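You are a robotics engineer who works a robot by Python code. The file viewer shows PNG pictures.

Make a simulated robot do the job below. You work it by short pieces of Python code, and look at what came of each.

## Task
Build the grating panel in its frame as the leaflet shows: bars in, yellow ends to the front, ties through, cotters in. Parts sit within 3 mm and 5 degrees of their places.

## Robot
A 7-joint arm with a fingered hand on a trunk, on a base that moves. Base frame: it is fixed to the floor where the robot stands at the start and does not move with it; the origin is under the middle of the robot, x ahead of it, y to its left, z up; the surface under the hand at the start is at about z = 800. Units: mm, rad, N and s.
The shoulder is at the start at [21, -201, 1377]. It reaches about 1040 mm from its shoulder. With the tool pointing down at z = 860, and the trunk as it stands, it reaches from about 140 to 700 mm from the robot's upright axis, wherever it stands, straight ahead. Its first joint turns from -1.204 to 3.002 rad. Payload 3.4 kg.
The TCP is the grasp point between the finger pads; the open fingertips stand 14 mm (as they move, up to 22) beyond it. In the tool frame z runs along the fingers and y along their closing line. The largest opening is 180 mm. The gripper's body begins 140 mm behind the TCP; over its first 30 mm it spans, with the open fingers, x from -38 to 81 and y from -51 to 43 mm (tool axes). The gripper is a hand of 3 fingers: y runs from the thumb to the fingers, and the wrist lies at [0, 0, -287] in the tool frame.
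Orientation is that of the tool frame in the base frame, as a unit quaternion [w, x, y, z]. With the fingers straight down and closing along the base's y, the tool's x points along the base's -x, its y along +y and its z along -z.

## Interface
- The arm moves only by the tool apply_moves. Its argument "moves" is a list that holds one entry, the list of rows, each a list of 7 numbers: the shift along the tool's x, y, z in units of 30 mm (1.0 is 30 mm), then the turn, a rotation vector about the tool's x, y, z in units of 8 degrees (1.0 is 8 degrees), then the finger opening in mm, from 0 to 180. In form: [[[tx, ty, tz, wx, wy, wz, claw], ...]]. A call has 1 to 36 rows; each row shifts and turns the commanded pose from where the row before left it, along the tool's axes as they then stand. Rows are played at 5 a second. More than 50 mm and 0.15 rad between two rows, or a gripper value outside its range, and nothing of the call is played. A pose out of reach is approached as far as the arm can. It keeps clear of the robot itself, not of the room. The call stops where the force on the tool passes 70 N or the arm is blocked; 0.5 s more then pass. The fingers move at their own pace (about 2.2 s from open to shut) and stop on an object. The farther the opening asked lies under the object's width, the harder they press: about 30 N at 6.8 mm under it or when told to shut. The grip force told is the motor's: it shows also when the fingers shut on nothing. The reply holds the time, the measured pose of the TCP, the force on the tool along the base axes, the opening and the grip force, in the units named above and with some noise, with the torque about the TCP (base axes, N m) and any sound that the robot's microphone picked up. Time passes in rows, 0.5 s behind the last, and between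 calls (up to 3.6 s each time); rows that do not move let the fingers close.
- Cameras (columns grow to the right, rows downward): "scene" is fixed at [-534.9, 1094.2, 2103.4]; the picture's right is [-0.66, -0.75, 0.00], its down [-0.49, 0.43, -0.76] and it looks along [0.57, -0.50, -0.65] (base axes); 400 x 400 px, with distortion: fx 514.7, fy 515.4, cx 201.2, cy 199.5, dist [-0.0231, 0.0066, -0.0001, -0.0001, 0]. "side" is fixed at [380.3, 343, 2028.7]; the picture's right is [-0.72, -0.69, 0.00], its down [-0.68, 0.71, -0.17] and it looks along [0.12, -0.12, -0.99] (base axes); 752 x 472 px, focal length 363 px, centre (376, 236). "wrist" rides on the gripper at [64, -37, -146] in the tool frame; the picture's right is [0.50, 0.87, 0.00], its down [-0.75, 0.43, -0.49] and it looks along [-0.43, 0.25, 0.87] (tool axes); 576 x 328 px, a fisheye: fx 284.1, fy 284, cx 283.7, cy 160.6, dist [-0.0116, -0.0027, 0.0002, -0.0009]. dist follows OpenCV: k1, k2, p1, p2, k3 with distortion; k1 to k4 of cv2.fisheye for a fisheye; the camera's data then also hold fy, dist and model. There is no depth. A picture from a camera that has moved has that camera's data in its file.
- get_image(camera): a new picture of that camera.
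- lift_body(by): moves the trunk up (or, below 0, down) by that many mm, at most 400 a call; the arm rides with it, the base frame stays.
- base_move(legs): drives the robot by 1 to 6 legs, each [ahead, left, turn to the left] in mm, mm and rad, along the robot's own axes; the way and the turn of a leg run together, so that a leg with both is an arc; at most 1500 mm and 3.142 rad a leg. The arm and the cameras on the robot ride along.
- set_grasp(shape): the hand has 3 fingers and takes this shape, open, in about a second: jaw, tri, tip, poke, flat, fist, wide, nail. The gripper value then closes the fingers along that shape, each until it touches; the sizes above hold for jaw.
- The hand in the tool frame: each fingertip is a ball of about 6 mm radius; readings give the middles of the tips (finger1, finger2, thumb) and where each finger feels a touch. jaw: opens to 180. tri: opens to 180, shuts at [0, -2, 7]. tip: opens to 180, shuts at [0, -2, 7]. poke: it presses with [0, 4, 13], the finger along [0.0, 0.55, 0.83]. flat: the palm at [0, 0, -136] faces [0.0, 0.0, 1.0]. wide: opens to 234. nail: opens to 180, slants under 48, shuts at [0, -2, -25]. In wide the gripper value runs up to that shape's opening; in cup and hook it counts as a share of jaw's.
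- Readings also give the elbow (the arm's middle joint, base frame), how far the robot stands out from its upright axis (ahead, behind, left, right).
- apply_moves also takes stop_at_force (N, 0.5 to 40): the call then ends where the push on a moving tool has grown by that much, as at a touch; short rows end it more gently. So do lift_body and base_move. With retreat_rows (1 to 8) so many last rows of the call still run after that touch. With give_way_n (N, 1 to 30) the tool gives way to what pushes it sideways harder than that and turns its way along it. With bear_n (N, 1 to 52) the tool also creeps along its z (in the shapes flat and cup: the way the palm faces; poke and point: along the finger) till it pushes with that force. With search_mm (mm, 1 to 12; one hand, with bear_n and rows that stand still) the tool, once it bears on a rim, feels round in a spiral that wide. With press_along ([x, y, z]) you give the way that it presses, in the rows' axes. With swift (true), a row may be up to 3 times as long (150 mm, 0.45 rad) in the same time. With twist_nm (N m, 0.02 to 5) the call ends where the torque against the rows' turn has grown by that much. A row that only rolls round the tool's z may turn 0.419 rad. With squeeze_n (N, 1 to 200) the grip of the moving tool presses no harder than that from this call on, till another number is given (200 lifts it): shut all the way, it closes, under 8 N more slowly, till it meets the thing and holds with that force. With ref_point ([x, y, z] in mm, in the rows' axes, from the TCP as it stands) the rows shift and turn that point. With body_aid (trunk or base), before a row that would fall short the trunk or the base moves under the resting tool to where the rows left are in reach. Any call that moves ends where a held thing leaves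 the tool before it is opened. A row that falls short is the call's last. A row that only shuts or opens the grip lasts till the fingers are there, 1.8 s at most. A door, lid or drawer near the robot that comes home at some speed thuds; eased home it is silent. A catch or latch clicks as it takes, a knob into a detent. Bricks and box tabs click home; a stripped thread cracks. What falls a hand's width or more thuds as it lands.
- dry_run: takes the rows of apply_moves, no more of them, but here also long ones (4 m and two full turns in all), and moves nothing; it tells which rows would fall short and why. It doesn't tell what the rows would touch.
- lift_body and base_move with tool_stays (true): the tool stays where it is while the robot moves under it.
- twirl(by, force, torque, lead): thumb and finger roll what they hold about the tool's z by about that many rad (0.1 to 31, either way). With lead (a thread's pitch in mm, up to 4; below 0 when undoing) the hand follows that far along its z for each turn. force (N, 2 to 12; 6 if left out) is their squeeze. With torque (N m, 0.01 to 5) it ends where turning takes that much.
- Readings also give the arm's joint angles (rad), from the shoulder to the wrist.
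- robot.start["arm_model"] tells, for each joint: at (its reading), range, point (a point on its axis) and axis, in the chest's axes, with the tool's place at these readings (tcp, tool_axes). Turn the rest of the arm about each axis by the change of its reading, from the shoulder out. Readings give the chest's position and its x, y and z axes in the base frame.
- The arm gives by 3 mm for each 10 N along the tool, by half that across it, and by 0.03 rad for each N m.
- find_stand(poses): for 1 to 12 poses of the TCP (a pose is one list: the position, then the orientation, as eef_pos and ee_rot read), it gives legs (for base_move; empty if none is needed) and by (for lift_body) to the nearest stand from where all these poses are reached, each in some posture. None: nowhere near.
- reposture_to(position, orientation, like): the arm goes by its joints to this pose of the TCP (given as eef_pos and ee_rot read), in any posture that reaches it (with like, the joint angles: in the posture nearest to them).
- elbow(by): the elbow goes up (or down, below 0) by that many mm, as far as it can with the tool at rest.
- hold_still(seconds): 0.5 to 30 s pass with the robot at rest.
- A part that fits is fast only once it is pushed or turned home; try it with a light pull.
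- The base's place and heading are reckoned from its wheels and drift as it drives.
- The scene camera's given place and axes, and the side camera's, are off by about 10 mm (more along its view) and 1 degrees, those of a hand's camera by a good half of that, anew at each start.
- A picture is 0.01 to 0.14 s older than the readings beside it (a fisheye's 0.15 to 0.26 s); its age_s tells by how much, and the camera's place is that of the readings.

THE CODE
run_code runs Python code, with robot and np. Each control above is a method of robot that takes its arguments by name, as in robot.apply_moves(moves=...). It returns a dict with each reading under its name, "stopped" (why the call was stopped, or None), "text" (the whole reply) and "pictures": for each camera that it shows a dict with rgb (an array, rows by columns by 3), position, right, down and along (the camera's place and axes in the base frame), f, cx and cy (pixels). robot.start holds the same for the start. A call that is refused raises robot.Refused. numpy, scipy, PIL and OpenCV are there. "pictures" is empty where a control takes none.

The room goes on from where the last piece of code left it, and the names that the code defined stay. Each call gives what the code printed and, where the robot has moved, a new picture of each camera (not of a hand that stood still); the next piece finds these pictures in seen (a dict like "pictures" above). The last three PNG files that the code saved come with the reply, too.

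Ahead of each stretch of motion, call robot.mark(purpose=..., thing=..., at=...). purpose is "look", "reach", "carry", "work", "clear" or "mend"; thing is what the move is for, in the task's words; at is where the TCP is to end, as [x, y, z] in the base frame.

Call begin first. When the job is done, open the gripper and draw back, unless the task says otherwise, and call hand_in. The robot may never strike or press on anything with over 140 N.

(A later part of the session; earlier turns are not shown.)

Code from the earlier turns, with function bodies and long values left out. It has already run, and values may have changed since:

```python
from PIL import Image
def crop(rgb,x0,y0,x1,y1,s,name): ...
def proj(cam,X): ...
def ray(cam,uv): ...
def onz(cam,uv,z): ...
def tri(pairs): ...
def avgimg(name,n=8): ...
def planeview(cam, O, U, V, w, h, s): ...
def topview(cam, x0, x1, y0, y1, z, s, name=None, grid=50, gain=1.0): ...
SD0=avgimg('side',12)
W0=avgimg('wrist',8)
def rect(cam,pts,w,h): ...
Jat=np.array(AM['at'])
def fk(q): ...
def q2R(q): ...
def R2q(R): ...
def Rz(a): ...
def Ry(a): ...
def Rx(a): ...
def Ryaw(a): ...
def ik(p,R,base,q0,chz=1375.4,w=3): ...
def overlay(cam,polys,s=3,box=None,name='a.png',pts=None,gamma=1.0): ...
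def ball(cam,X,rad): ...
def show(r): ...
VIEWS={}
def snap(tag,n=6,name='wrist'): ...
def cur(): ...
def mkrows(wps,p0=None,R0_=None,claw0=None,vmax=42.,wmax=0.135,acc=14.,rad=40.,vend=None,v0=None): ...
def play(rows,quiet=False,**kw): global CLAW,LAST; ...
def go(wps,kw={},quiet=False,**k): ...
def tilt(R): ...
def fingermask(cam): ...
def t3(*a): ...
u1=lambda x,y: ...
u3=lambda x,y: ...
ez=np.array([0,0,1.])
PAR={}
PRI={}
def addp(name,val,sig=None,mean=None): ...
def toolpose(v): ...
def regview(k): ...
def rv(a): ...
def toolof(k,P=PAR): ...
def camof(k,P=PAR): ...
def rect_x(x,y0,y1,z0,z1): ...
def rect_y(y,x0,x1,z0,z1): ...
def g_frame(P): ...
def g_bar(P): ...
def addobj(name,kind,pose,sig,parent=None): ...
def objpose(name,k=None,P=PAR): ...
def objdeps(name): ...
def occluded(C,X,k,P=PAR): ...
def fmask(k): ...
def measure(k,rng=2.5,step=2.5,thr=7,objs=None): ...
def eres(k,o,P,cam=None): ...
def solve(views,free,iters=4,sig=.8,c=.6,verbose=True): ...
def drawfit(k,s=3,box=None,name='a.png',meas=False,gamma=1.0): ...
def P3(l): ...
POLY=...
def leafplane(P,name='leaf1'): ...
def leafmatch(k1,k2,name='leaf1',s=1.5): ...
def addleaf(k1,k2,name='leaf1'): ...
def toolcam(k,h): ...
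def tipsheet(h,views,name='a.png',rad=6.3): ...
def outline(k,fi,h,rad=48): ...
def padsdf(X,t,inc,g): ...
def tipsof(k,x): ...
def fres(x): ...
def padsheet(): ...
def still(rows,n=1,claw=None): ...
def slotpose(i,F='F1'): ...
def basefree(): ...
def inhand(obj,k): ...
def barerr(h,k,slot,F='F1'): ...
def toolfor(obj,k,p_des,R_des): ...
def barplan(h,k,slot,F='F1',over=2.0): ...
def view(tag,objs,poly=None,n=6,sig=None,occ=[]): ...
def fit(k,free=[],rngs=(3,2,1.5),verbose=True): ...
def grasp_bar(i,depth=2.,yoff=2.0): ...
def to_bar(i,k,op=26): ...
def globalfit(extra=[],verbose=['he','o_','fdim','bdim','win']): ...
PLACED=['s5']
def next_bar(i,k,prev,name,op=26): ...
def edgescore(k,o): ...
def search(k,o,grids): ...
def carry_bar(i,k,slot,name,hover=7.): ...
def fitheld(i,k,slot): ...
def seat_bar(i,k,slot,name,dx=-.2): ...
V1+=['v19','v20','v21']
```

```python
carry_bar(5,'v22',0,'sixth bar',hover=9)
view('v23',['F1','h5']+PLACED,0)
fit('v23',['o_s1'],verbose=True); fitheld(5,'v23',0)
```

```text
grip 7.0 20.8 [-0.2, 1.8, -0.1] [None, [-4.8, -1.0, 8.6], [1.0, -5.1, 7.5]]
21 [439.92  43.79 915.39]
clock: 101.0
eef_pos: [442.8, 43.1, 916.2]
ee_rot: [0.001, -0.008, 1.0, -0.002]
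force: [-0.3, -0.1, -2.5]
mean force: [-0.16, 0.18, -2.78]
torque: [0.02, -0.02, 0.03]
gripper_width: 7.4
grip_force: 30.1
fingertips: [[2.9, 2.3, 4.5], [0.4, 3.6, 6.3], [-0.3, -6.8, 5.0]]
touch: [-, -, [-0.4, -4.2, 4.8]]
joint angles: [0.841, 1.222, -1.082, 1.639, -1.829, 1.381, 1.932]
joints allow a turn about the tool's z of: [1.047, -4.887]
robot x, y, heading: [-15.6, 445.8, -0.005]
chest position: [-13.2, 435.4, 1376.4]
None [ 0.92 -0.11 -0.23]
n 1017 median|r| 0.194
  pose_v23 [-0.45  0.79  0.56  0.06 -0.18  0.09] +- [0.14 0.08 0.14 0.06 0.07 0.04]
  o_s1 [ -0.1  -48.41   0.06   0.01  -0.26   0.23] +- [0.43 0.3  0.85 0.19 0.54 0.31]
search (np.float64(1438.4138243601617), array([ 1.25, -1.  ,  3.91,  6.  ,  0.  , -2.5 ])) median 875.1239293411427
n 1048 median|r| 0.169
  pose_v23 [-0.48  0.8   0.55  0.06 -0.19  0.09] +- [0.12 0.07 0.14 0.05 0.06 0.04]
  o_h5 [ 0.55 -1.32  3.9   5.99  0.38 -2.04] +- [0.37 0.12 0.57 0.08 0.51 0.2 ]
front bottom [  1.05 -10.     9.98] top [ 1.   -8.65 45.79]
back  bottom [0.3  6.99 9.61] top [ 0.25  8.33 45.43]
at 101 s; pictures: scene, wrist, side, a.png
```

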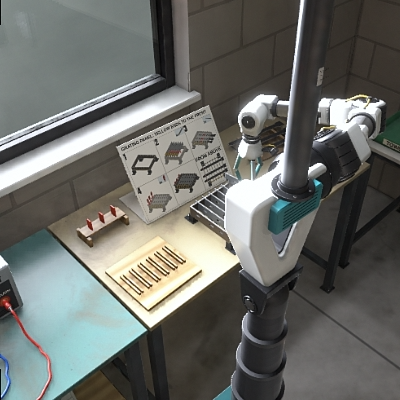

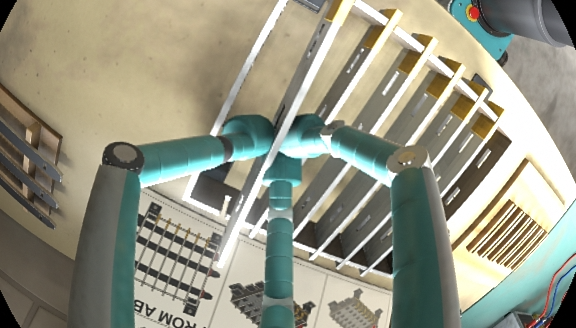

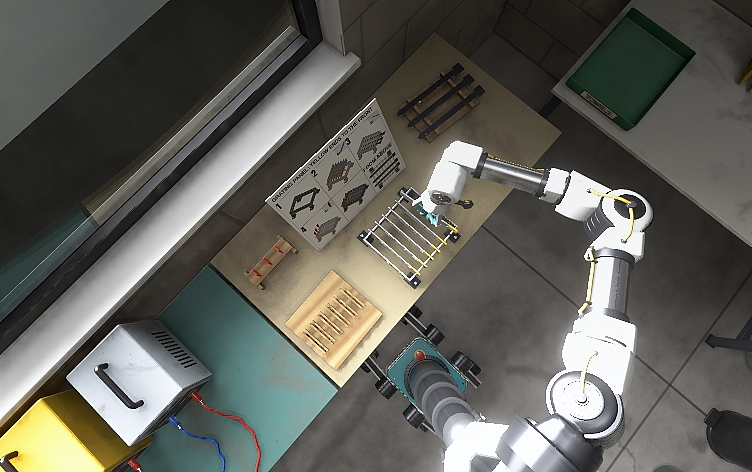

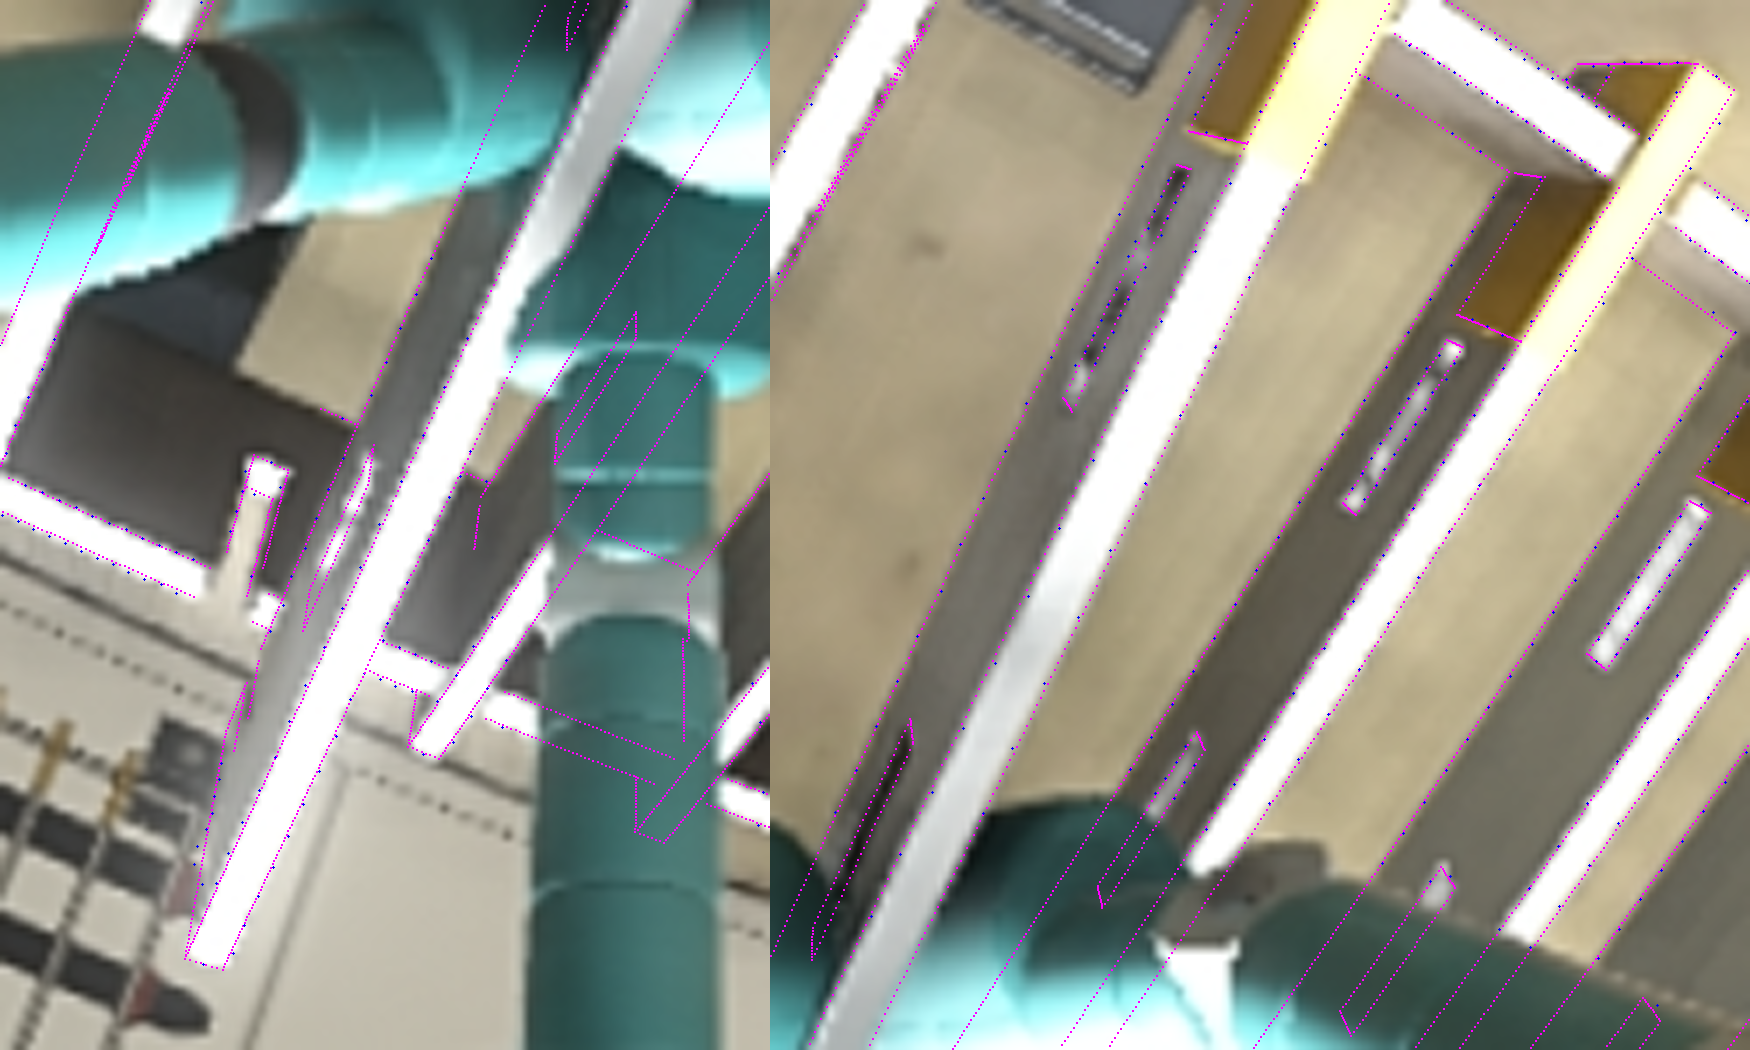

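```python
sp,yw=slotpose(0); Rd=Rz(yw); sp=sp+Rd[:,0]*-.4; tp,tR=toolof('v23')
a,Ra=toolfor('h5','v23',sp+ez*37.5,Rd)
rows,poses=mkrows([(a,Ra,0)],tp,tR,0,vmax=5,wmax=.04,acc=3)
robot.mark(purpose='carry',thing='sixth bar',at=a.tolist())
r=play(still(rows,1))
view('v24',['F1','h5'],0); VIEWS['v24']['objs']+=PLACED
q=PAR['o_h5'].copy()
fit('v24',['o_h5'],rngs=(2,1.5,1.2)); barerr('h5','v24',0); print(PAR['o_h5']-q)
a=drawfit('v24',7,(190,130,300,280),None,meas=True); b=drawfit('v24',7,(265,0,405,150),None,meas=True); Image.fromarray(np.hstack([a,b])).save('a.png')
```

```text
clock: 102.4
eef_pos: [441.2, 44.5, 906.9]
ee_rot: [-0.001, 0.035, 0.999, 0.019]
force: [0.1, -0.8, -2.6]
torque: [-0.01, 0.0, -0.01]
gripper_width: 7.4
grip_force: 29.6
fingertips: [[2.9, 2.3, 4.5], [0.4, 3.6, 6.3], [-0.3, -6.8, 5.0]]
touch: [-, -, [-0.3, -3.9, 5.3]]
joint angles: [0.813, 1.227, -1.073, 1.614, -1.792, 1.342, 1.984]
joints allow a turn about the tool's z of: [1.047, -4.887]
robot x, y, heading: [-15.6, 445.8, -0.005]
chest position: [-13.3, 435.4, 1376.4]
n 1013 median|r| 0.162
  pose_v24 [ 0.03 -0.03  0.58  0.06 -0.06  0.05] +- [0.12 0.06 0.13 0.05 0.06 0.04]
  o_h5 [ 0.61 -1.3   3.89  6.18  0.75 -2.05] +- [0.36 0.12 0.57 0.09 0.53 0.2 ]
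front bottom [-0.25 -0.41  1.55] top [ 0.12 -0.54 37.39]
back  bottom [-0.26  0.53 -0.4 ] top [ 0.1   0.39 35.44]
[ 0.06  0.02 -0.01  0.19  0.36 -0.01]
at 102 s; pictures: scene, wrist, side, a.png
```

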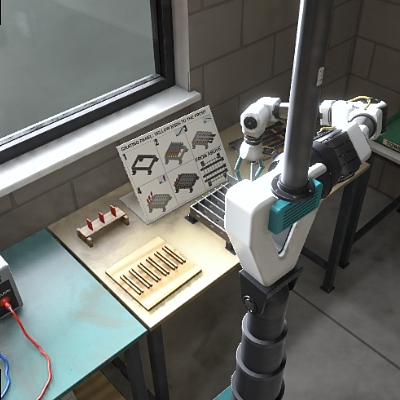

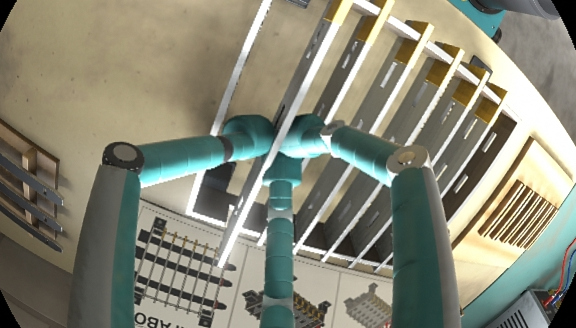

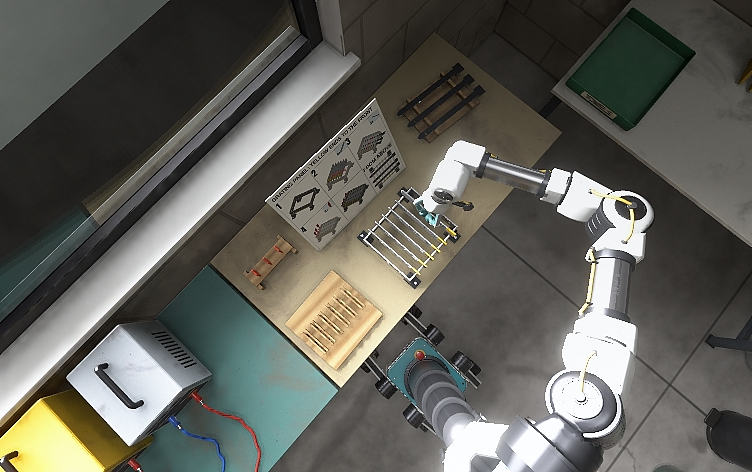

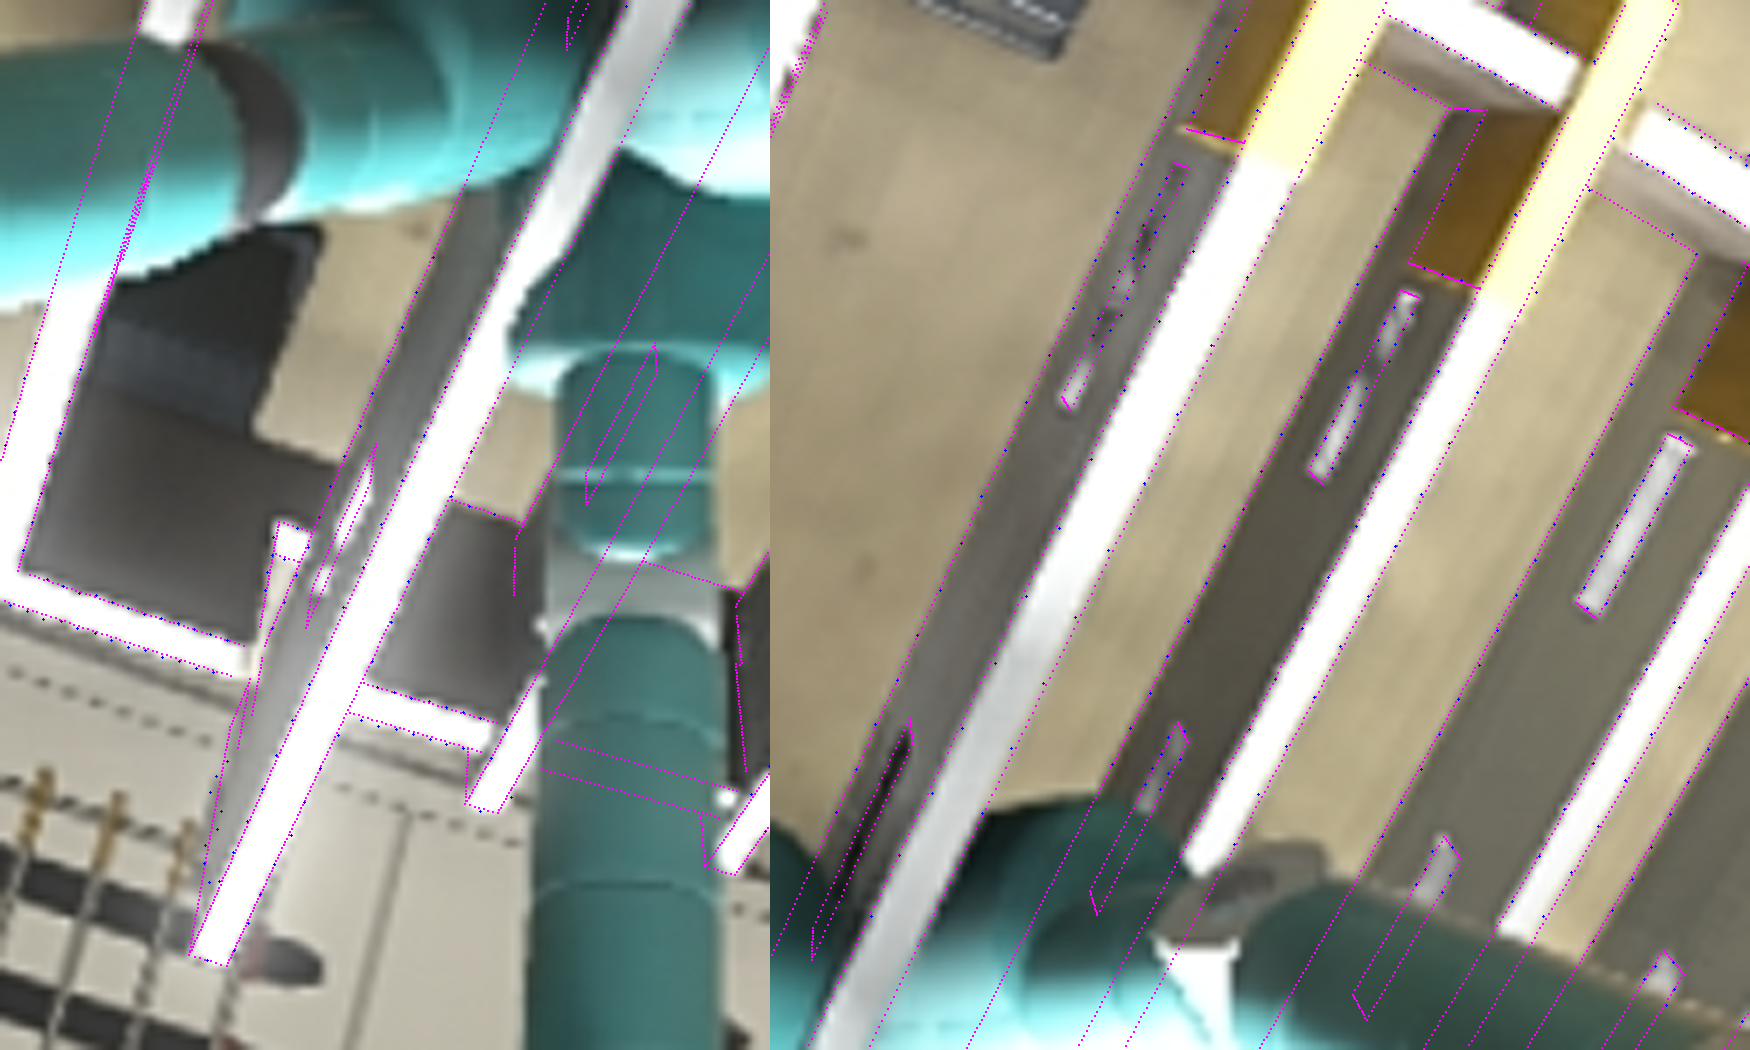

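```python
tp,tR=toolof('v24')
a,Ra=toolfor('h5','v24',sp+ez*31,Rd); b,_=toolfor('h5','v24',sp-ez*3,Rd)
rows,poses=mkrows([(a,Ra,0),(b,Ra,0)],tp,tR,0,vmax=4.8,wmax=.03,acc=2.5,rad=2.5,vend=2)
robot.mark(purpose='carry',thing='sixth bar',at=b.tolist())
r=play(still(rows,2),stop_at_force=14); print(r['stopped'],b)
addobj('s0','bar',[0,-2.5*PAR['fdim'][4],0,0,0,0],[2,2,10,1,5,3],'F1')
view('v25',['F1','s0']+PLACED,0,sig=[1.2,1.2,1.2,.25,.25,.25])
fit('v25',['o_s0']); drawfit('v25',3);
```

```text
clock: 105.0
eef_pos: [440.2, 42.8, 868.6]
ee_rot: [0.006, 0.036, 0.999, 0.02]
force: [0.2, 0.4, -1.3]
mean force: [0.48, 0.42, -1.45]
torque: [0.02, -0.01, 0.02]
gripper_width: 7.4
grip_force: 29.8
fingertips: [[2.9, 2.3, 4.5], [0.4, 3.6, 6.3], [-0.3, -6.8, 5.0]]
touch: [-, -, [-0.8, -4.2, 5.0]]
joint angles: [0.763, 1.201, -1.091, 1.571, -1.822, 1.262, 1.97]
joints allow a turn about the tool's z of: [1.047, -4.887]
robot x, y, heading: [-15.6, 445.8, -0.005]
chest position: [-13.3, 435.5, 1376.4]
None [440.76  43.82 867.65]
n 1019 median|r| 0.216
  pose_v25 [ 0.34  1.12 -0.15  0.09 -0.2   0.04] +- [0.08 0.06 0.11 0.04 0.06 0.03]
  o_s0 [ -0.39 -79.43  -4.24  -0.46  -2.52   3.63] +- [1.1  0.56 2.6  0.34 1.6  0.35]
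at 105 s; pictures: scene, wrist, side, a.png
```

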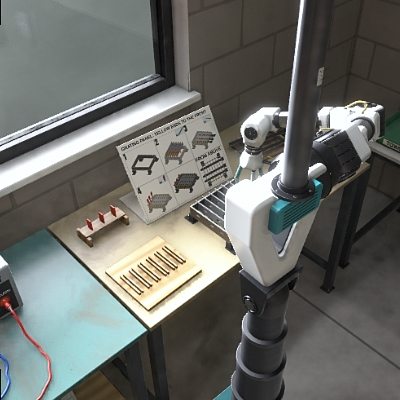

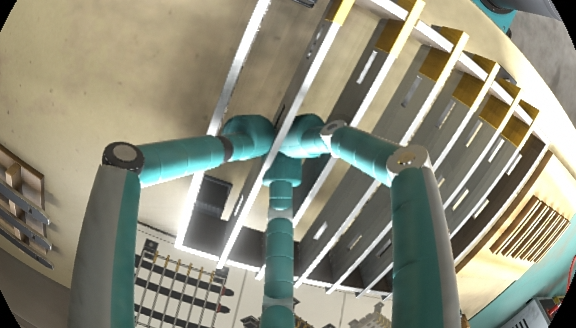

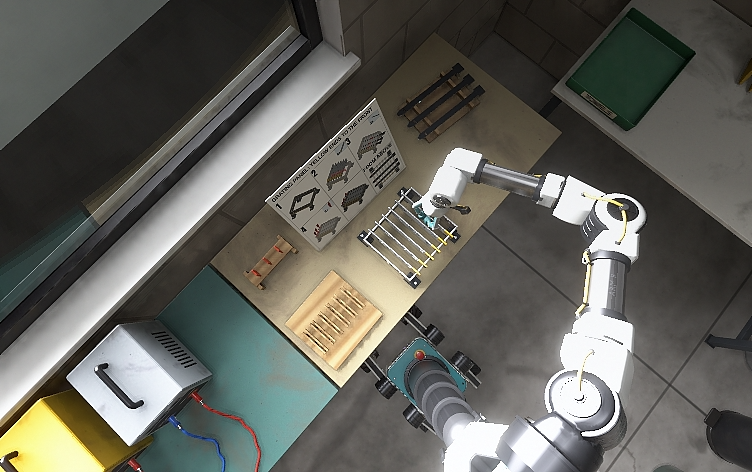

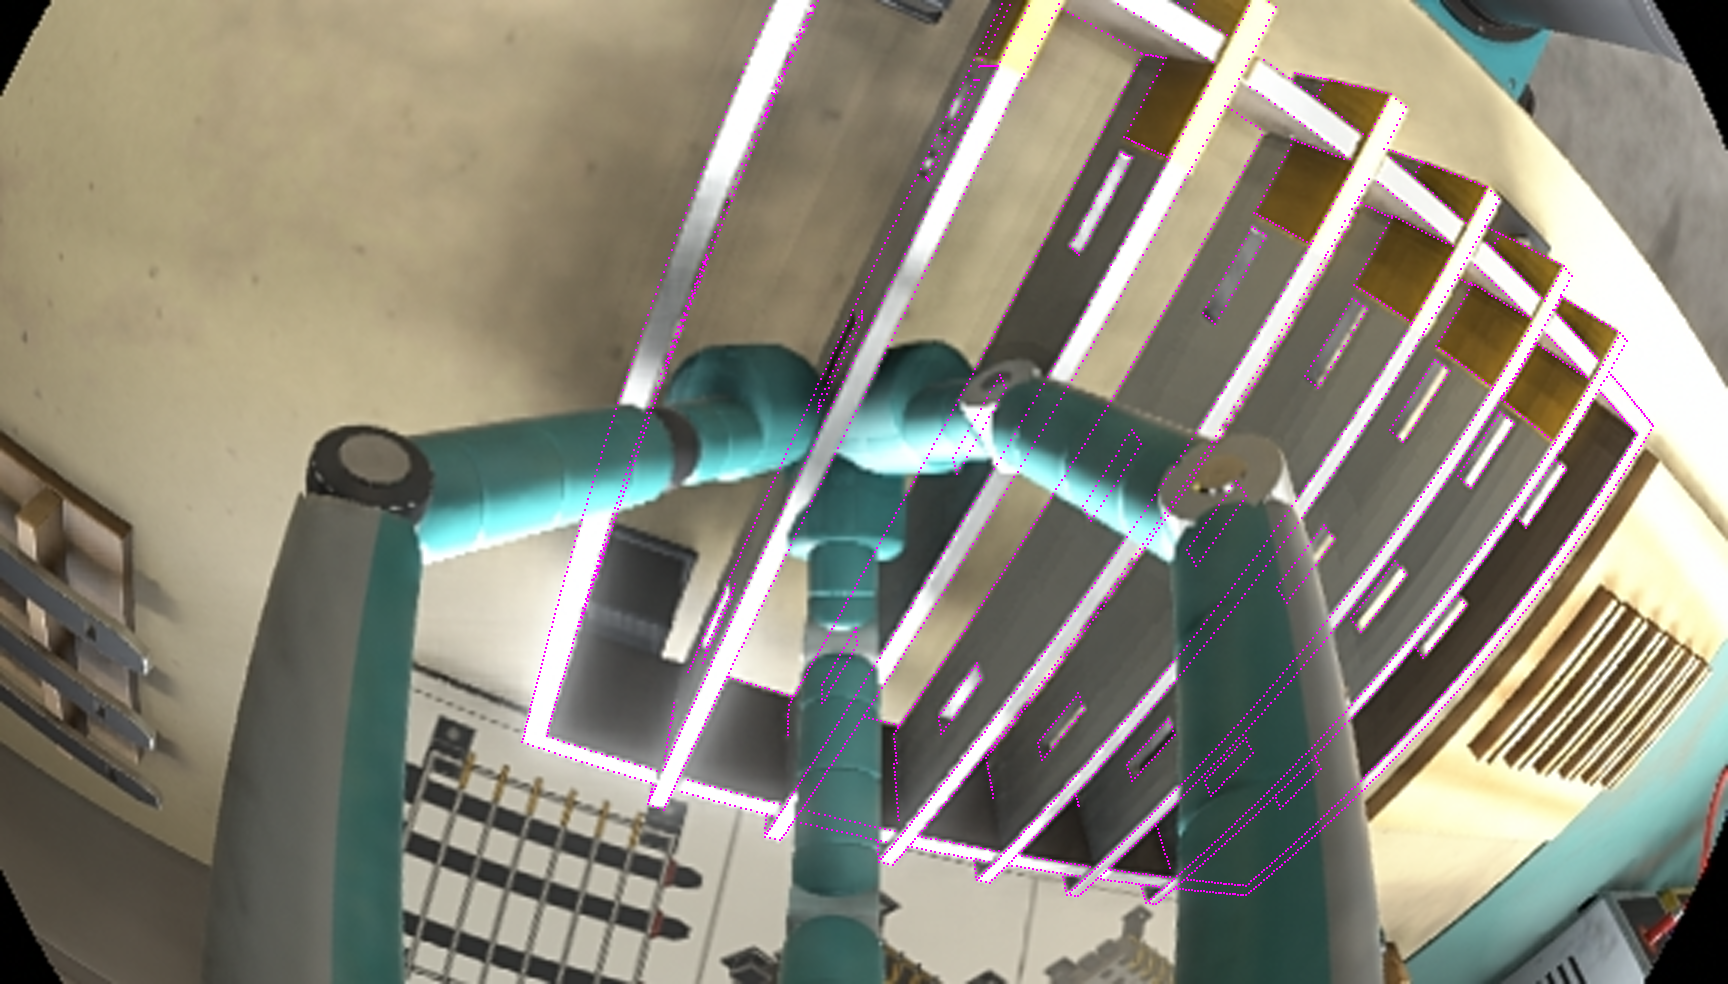

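```python
PAR['o_s0'][:]=PRI['o_s0'][0]; PRI['o_s0'][1][:]=[1,1,1.5,.5,.7,1.5]; PLACED.append('s0')
fit('v25',['o_s0'],rngs=(1.5,1.2))
V1+=['v22','v23','v24','v25']
W0['reading']={k:v for k,v in robot.start.items() if k not in('pictures','text')}; W0['rgbf']=W0['rgb'].astype(float); VIEWS['v0']=W0; W0['stand']=0; regview('v0'); W0['polys']=POLY[180]
c0=camof('v0')
# correct the side camera with table-level corners of the frame feet etc.
topview(c0,590,810,-490,-110,836,4.5,'a.png',grid=20,gain=1.3)
topview(SD0,590,810,-490,-110,836,4.5,'b.png',grid=20,gain=1.5)
topview(camof('v1'),590,810,-490,-110,836,4.5,'c.png',grid=20,gain=1.5)
for base in([60,-20,0],[100,-20,0],[130,-20,0]):
  print(base)
  for p,yw in [([640,-310,832],85),([755,-310,832],85),([755,-310,900],85),([385,-160,850],92),([380,-30,850],92),([500,-160,850],92),([500,-30,850],92)]:
    q0=Jat.copy(); q0[6]-=np.radians(yw)
    q,e,el=ik(p,Ryaw(yw),base,q0); print(p,yw,q,round(e,1),el)
```

```text
n 1027 median|r| 0.203
  pose_v25 [ 0.36  1.12 -0.13  0.09 -0.18  0.05] +- [0.08 0.06 0.11 0.04 0.06 0.03]
  o_s0 [ -0.52 -80.33  -0.06   0.01  -0.23   0.29] +- [0.35 0.21 0.94 0.11 0.51 0.23]
[60, -20, 0]
[640, -310, 832] 85 [ 0.92  0.74 -1.13  1.15 -1.98  1.36  0.43] 0.0 [ 328.49 -461.77 1206.65]
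[755, -310, 832] 85 [ 1.12  0.37 -1.1   0.38 -1.99  1.29  0.06] 0.0 [ 416.33 -336.63 1230.19]
[755, -310, 900] 85 [ 1.16  0.48 -1.11  0.61 -1.98  1.42  0.17] 0.0 [ 409.6  -375.31 1251.58]
[385, -160, 850] 92 [ 0.69  0.86 -1.2   2.05 -2.21  1.52  1.07] 0.0 [ 261.85 -494.24 1173.63]
[380, -30, 850] 92 [ 0.72  0.5  -1.26  1.95 -2.3   1.68  1.25] 0.0 [ 318.73 -382.76 1121.31]
[500, -160, 850] 92 [ 0.82  0.74 -1.19  1.72 -2.11  1.5   0.86] 0.0 [ 310.02 -460.09 1180.22]
[500, -30, 850] 92 [ 0.87  0.44 -1.24  1.61 -2.19  1.58  1.02] 0.0 [ 360.57 -359.4  1152.43]
[100, -20, 0]
[640, -310, 832] 85 [ 0.87  0.83 -1.14  1.32 -1.98  1.35  0.52] 0.0 [ 342.57 -487.12 1208.02]
[755, -310, 832] 85 [ 1.03  0.54 -1.12  0.74 -1.98  1.34  0.23] 0.0 [ 421.55 -396.72 1214.12]
[755, -310, 900] 85 [ 1.1   0.61 -1.12  0.89 -1.96  1.46  0.3 ] 0.0 [ 419.46 -420.96 1240.02]
[385, -160, 850] 92 [ 0.63  0.89 -1.21  2.15 -2.25  1.53  1.14] 0.0 [ 285.69 -502.53 1170.94]
[380, -30, 850] 92 [ 0.67  0.51 -1.27  2.04 -2.34  1.71  1.31] 0.0 [ 343.34 -385.62 1109.38]
[500, -160, 850] 92 [ 0.78  0.78 -1.19  1.84 -2.14  1.51  0.94] 0.0 [ 332.89 -473.81 1177.83]
[500, -30, 850] 92 [ 0.82  0.47 -1.24  1.73 -2.22  1.61  1.1 ] 0.0 [ 387.04 -369.8  1142.62]
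[130, -20, 0]
[640, -310, 832] 85 [ 0.83  0.89 -1.14  1.43 -1.98  1.35  0.57] 0.0 [ 353.92 -503.59 1210.9 ]
[755, -310, 832] 85 [ 0.99  0.63 -1.13  0.93 -1.98  1.35  0.32] 0.0 [ 429.38 -426.62 1209.13]
[755, -310, 900] 85 [ 1.05  0.69 -1.12  1.06 -1.96  1.47  0.38] 0.0 [ 428.49 -446.87 1235.56]
[385, -160, 850] 92 [ 0.59  0.91 -1.22  2.23 -2.29  1.54  1.19] 0.0 [ 303.6  -507.62 1168.45]
[380, -30, 850] 92 [ 0.62  0.51 -1.28  2.11 -2.38  1.74  1.36] 0.0 [ 360.92 -386.29 1099.8 ]
[500, -160, 850] 92 [ 0.74  0.81 -1.19  1.93 -2.16  1.51  0.99] 0.0 [ 350.32 -482.77 1176.18]
[500, -30, 850] 92 [ 0.79  0.48 -1.25  1.82 -2.25  1.63  1.16] 0.0 [ 406.69 -375.84 1134.96]
at 105 s; pictures: a.png, b.png, c.png
```

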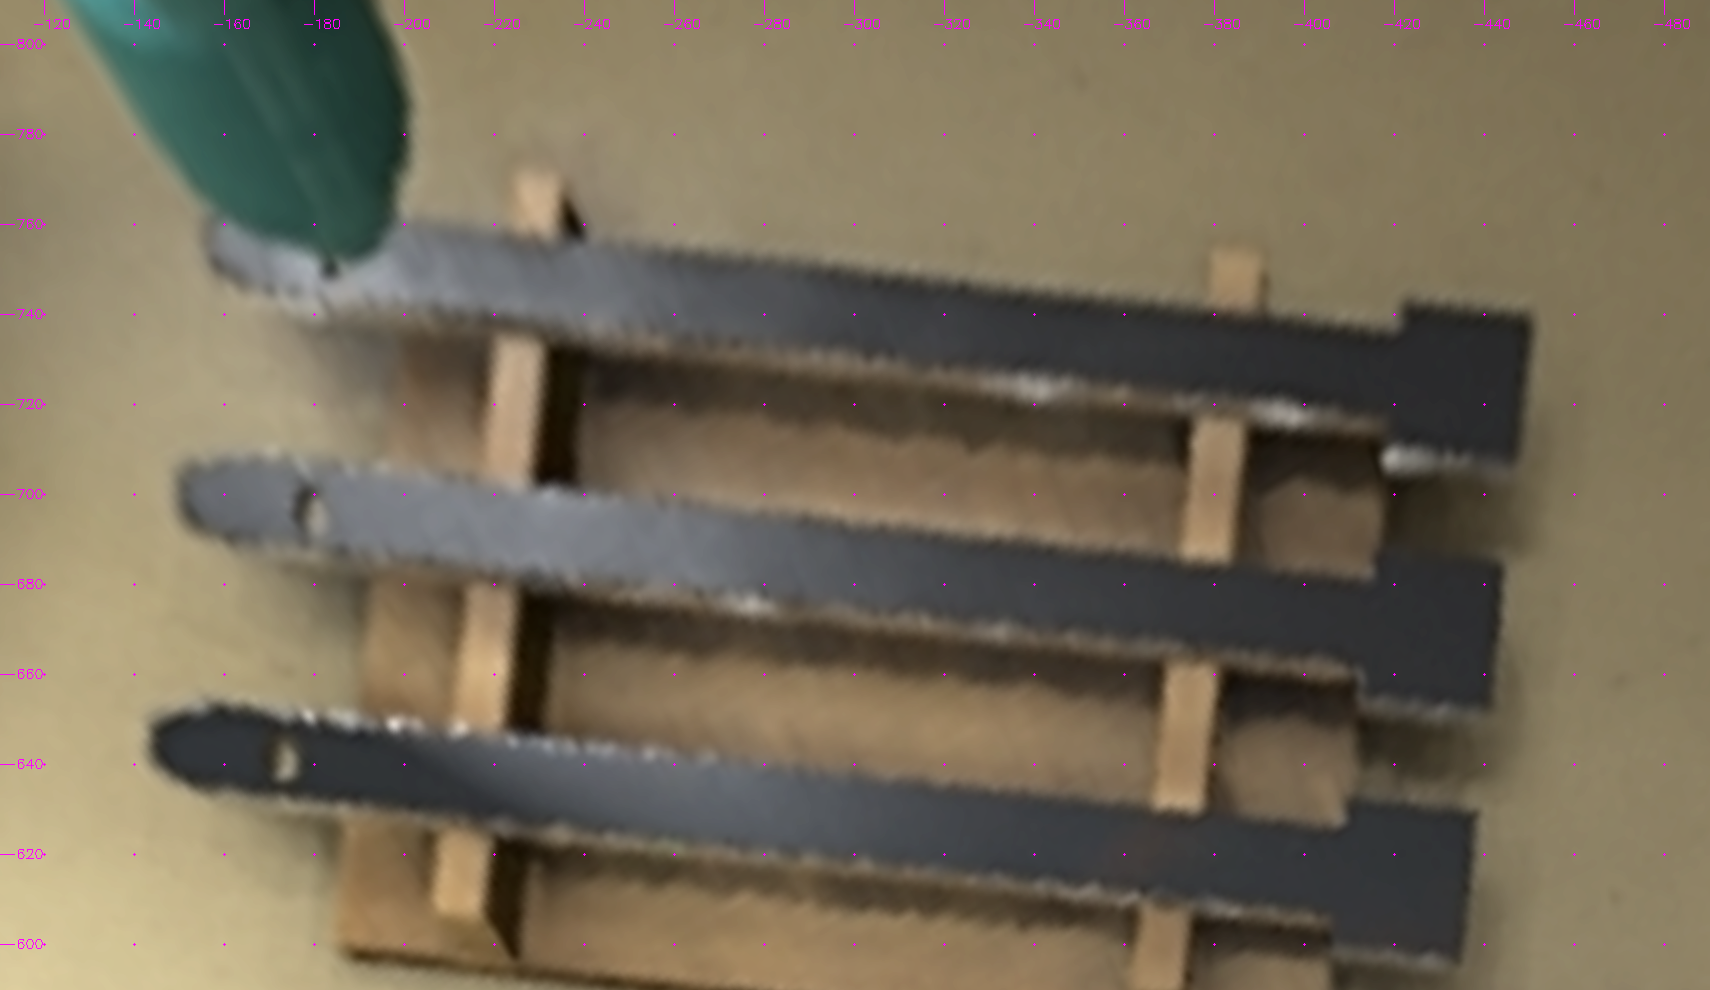

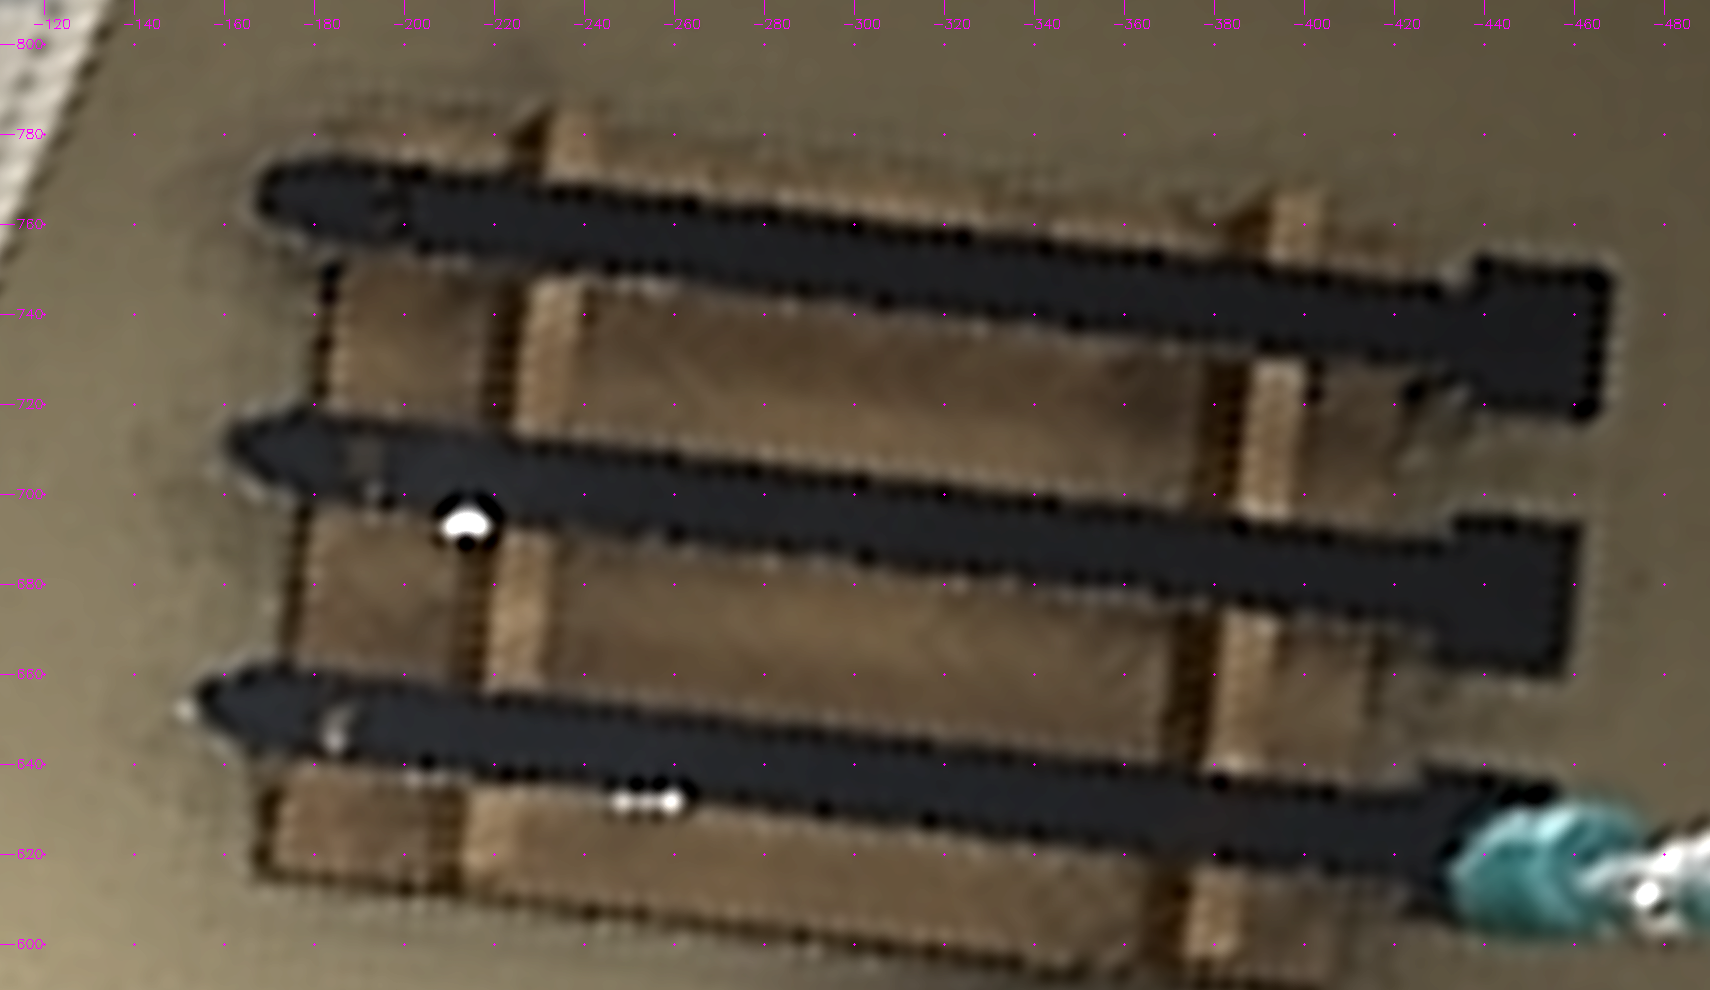

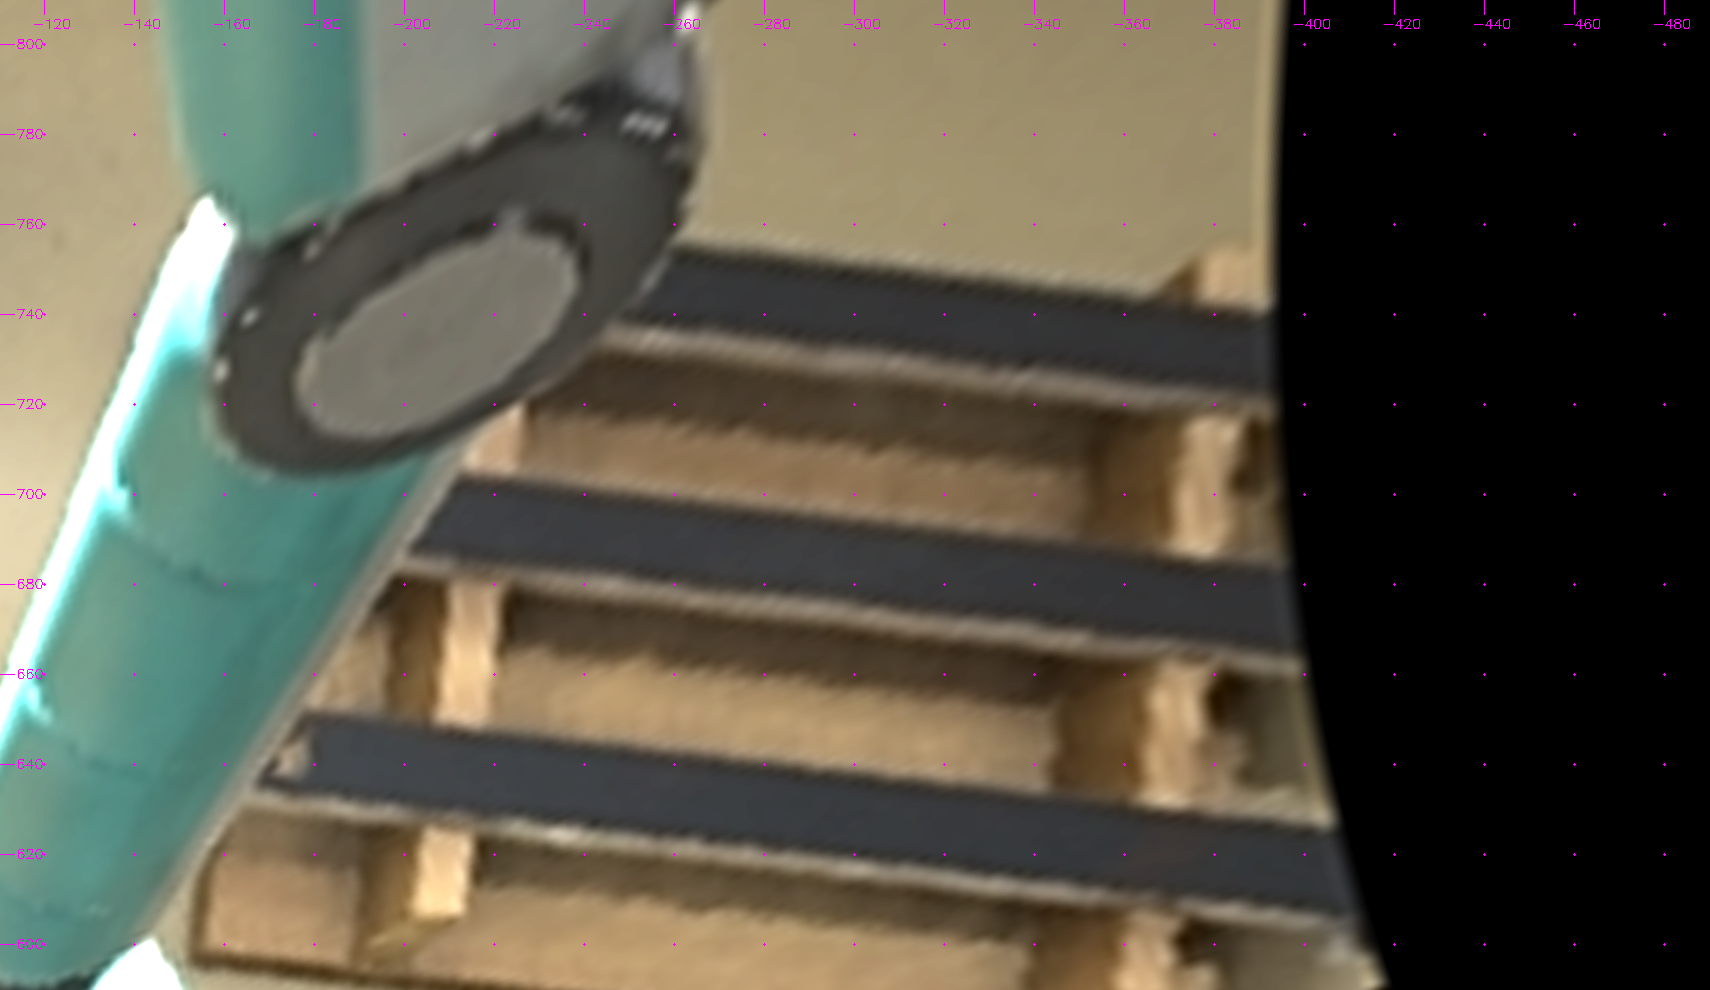

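```python
p0,R0_=toolof('v25')
robot.mark(purpose='clear',thing='sixth bar',at=[480,110,965])
rows,poses=mkrows([(p0+[0,0,35],None,26,22),([490,110,965],Ryaw(84),44)],p0,R0_,26,vmax=42,wmax=.146,acc=12,rad=22)
r=play([[0,0,0,0,0,0,26]]+still(rows,1)); print(len(rows))
POLY[44]=POLY[36]
view('v26',['F1']+PLACED,36)
for s_ in PLACED: PRI['o_'+s_][1][:]=[1,1,2,.5,1,2]
fit('v26'); V1.append('v26')
globalfit(verbose=['he','o_F','o_s','fdim','bdim','win']); drawfit('v26',3);
```

```text
clock: 109.5
eef_pos: [492.1, 110.1, 963.1]
ee_rot: [-0.003, -0.668, 0.744, 0.001]
force: [-0.3, -0.9, -0.4]
torque: [0.02, -0.03, 0.01]
gripper_width: 42.6
grip_force: 0.0
fingertips: [[24.8, 13.8, 7.5], [-24.9, 14.1, 7.7], [-0.3, -28.2, 7.6]]
joint angles: [1.03, 1.056, -1.138, 1.595, -1.834, 1.536, 0.59]
joints allow a turn about the tool's z of: [2.443, -3.491]
robot x, y, heading: [-15.6, 445.8, -0.005]
chest position: [-12.7, 436.8, 1376.9]
15
n 928 median|r| 0.173
  pose_v26 [-0.58 -0.32  0.55 -0.26 -0.09 -0.76] +- [0.17 0.12 0.16 0.06 0.08 0.03]
n 20368 median|r| 0.139
  he [0.58 5.26 8.32 0.01 0.08 0.24] +- [0.26 0.27 0.62 0.04 0.05 0.06]
  fdim [197.38 234.14   5.28  39.6   31.94   5.12  24.02] +- [0.18 0.21 0.02 0.06 0.04 0.11 0.17]
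  win [-62.25 -12.15  58.11  20.78   6.35  17.73] +- [0.09 0.11 0.12 0.1  0.05 0.05]
  bdim [216.24   4.32  35.87  96.1    5.95  11.51  32.7   22.8   17.81] +- [0.21 0.02 0.09 0.12 0.16 2.   0.06 0.08 0.05]
  o_F1 [438.92 122.08 873.35   1.89  -0.01  -0.03] +- [0.28 0.28 0.63 0.05 0.05 0.04]
  o_s5 [-0.03 79.97  0.16 -0.04  0.    0.22] +- [0.08 0.1  0.1  0.04 0.07 0.1 ]
  o_s4 [-0.02 47.65  0.09 -0.04  0.01  0.24] +- [0.09 0.09 0.12 0.05 0.09 0.11]
  o_s3 [ 0.01 15.67  0.04 -0.03  0.02  0.32] +- [0.1  0.09 0.14 0.05 0.11 0.11]
  o_s2 [ -0.55 -15.72  -0.09  -0.02   0.04   0.24] +- [0.11 0.1  0.21 0.06 0.14 0.11]
  o_s1 [ -0.05 -48.1   -0.38  -0.12  -0.18   0.13] +- [0.17 0.13 0.36 0.08 0.25 0.13]
  o_s0 [ -0.33 -80.26   0.19   0.04   0.31   0.15] +- [0.31 0.12 0.53 0.07 0.36 0.21]
at 109 s; pictures: scene, wrist, side, a.png
```

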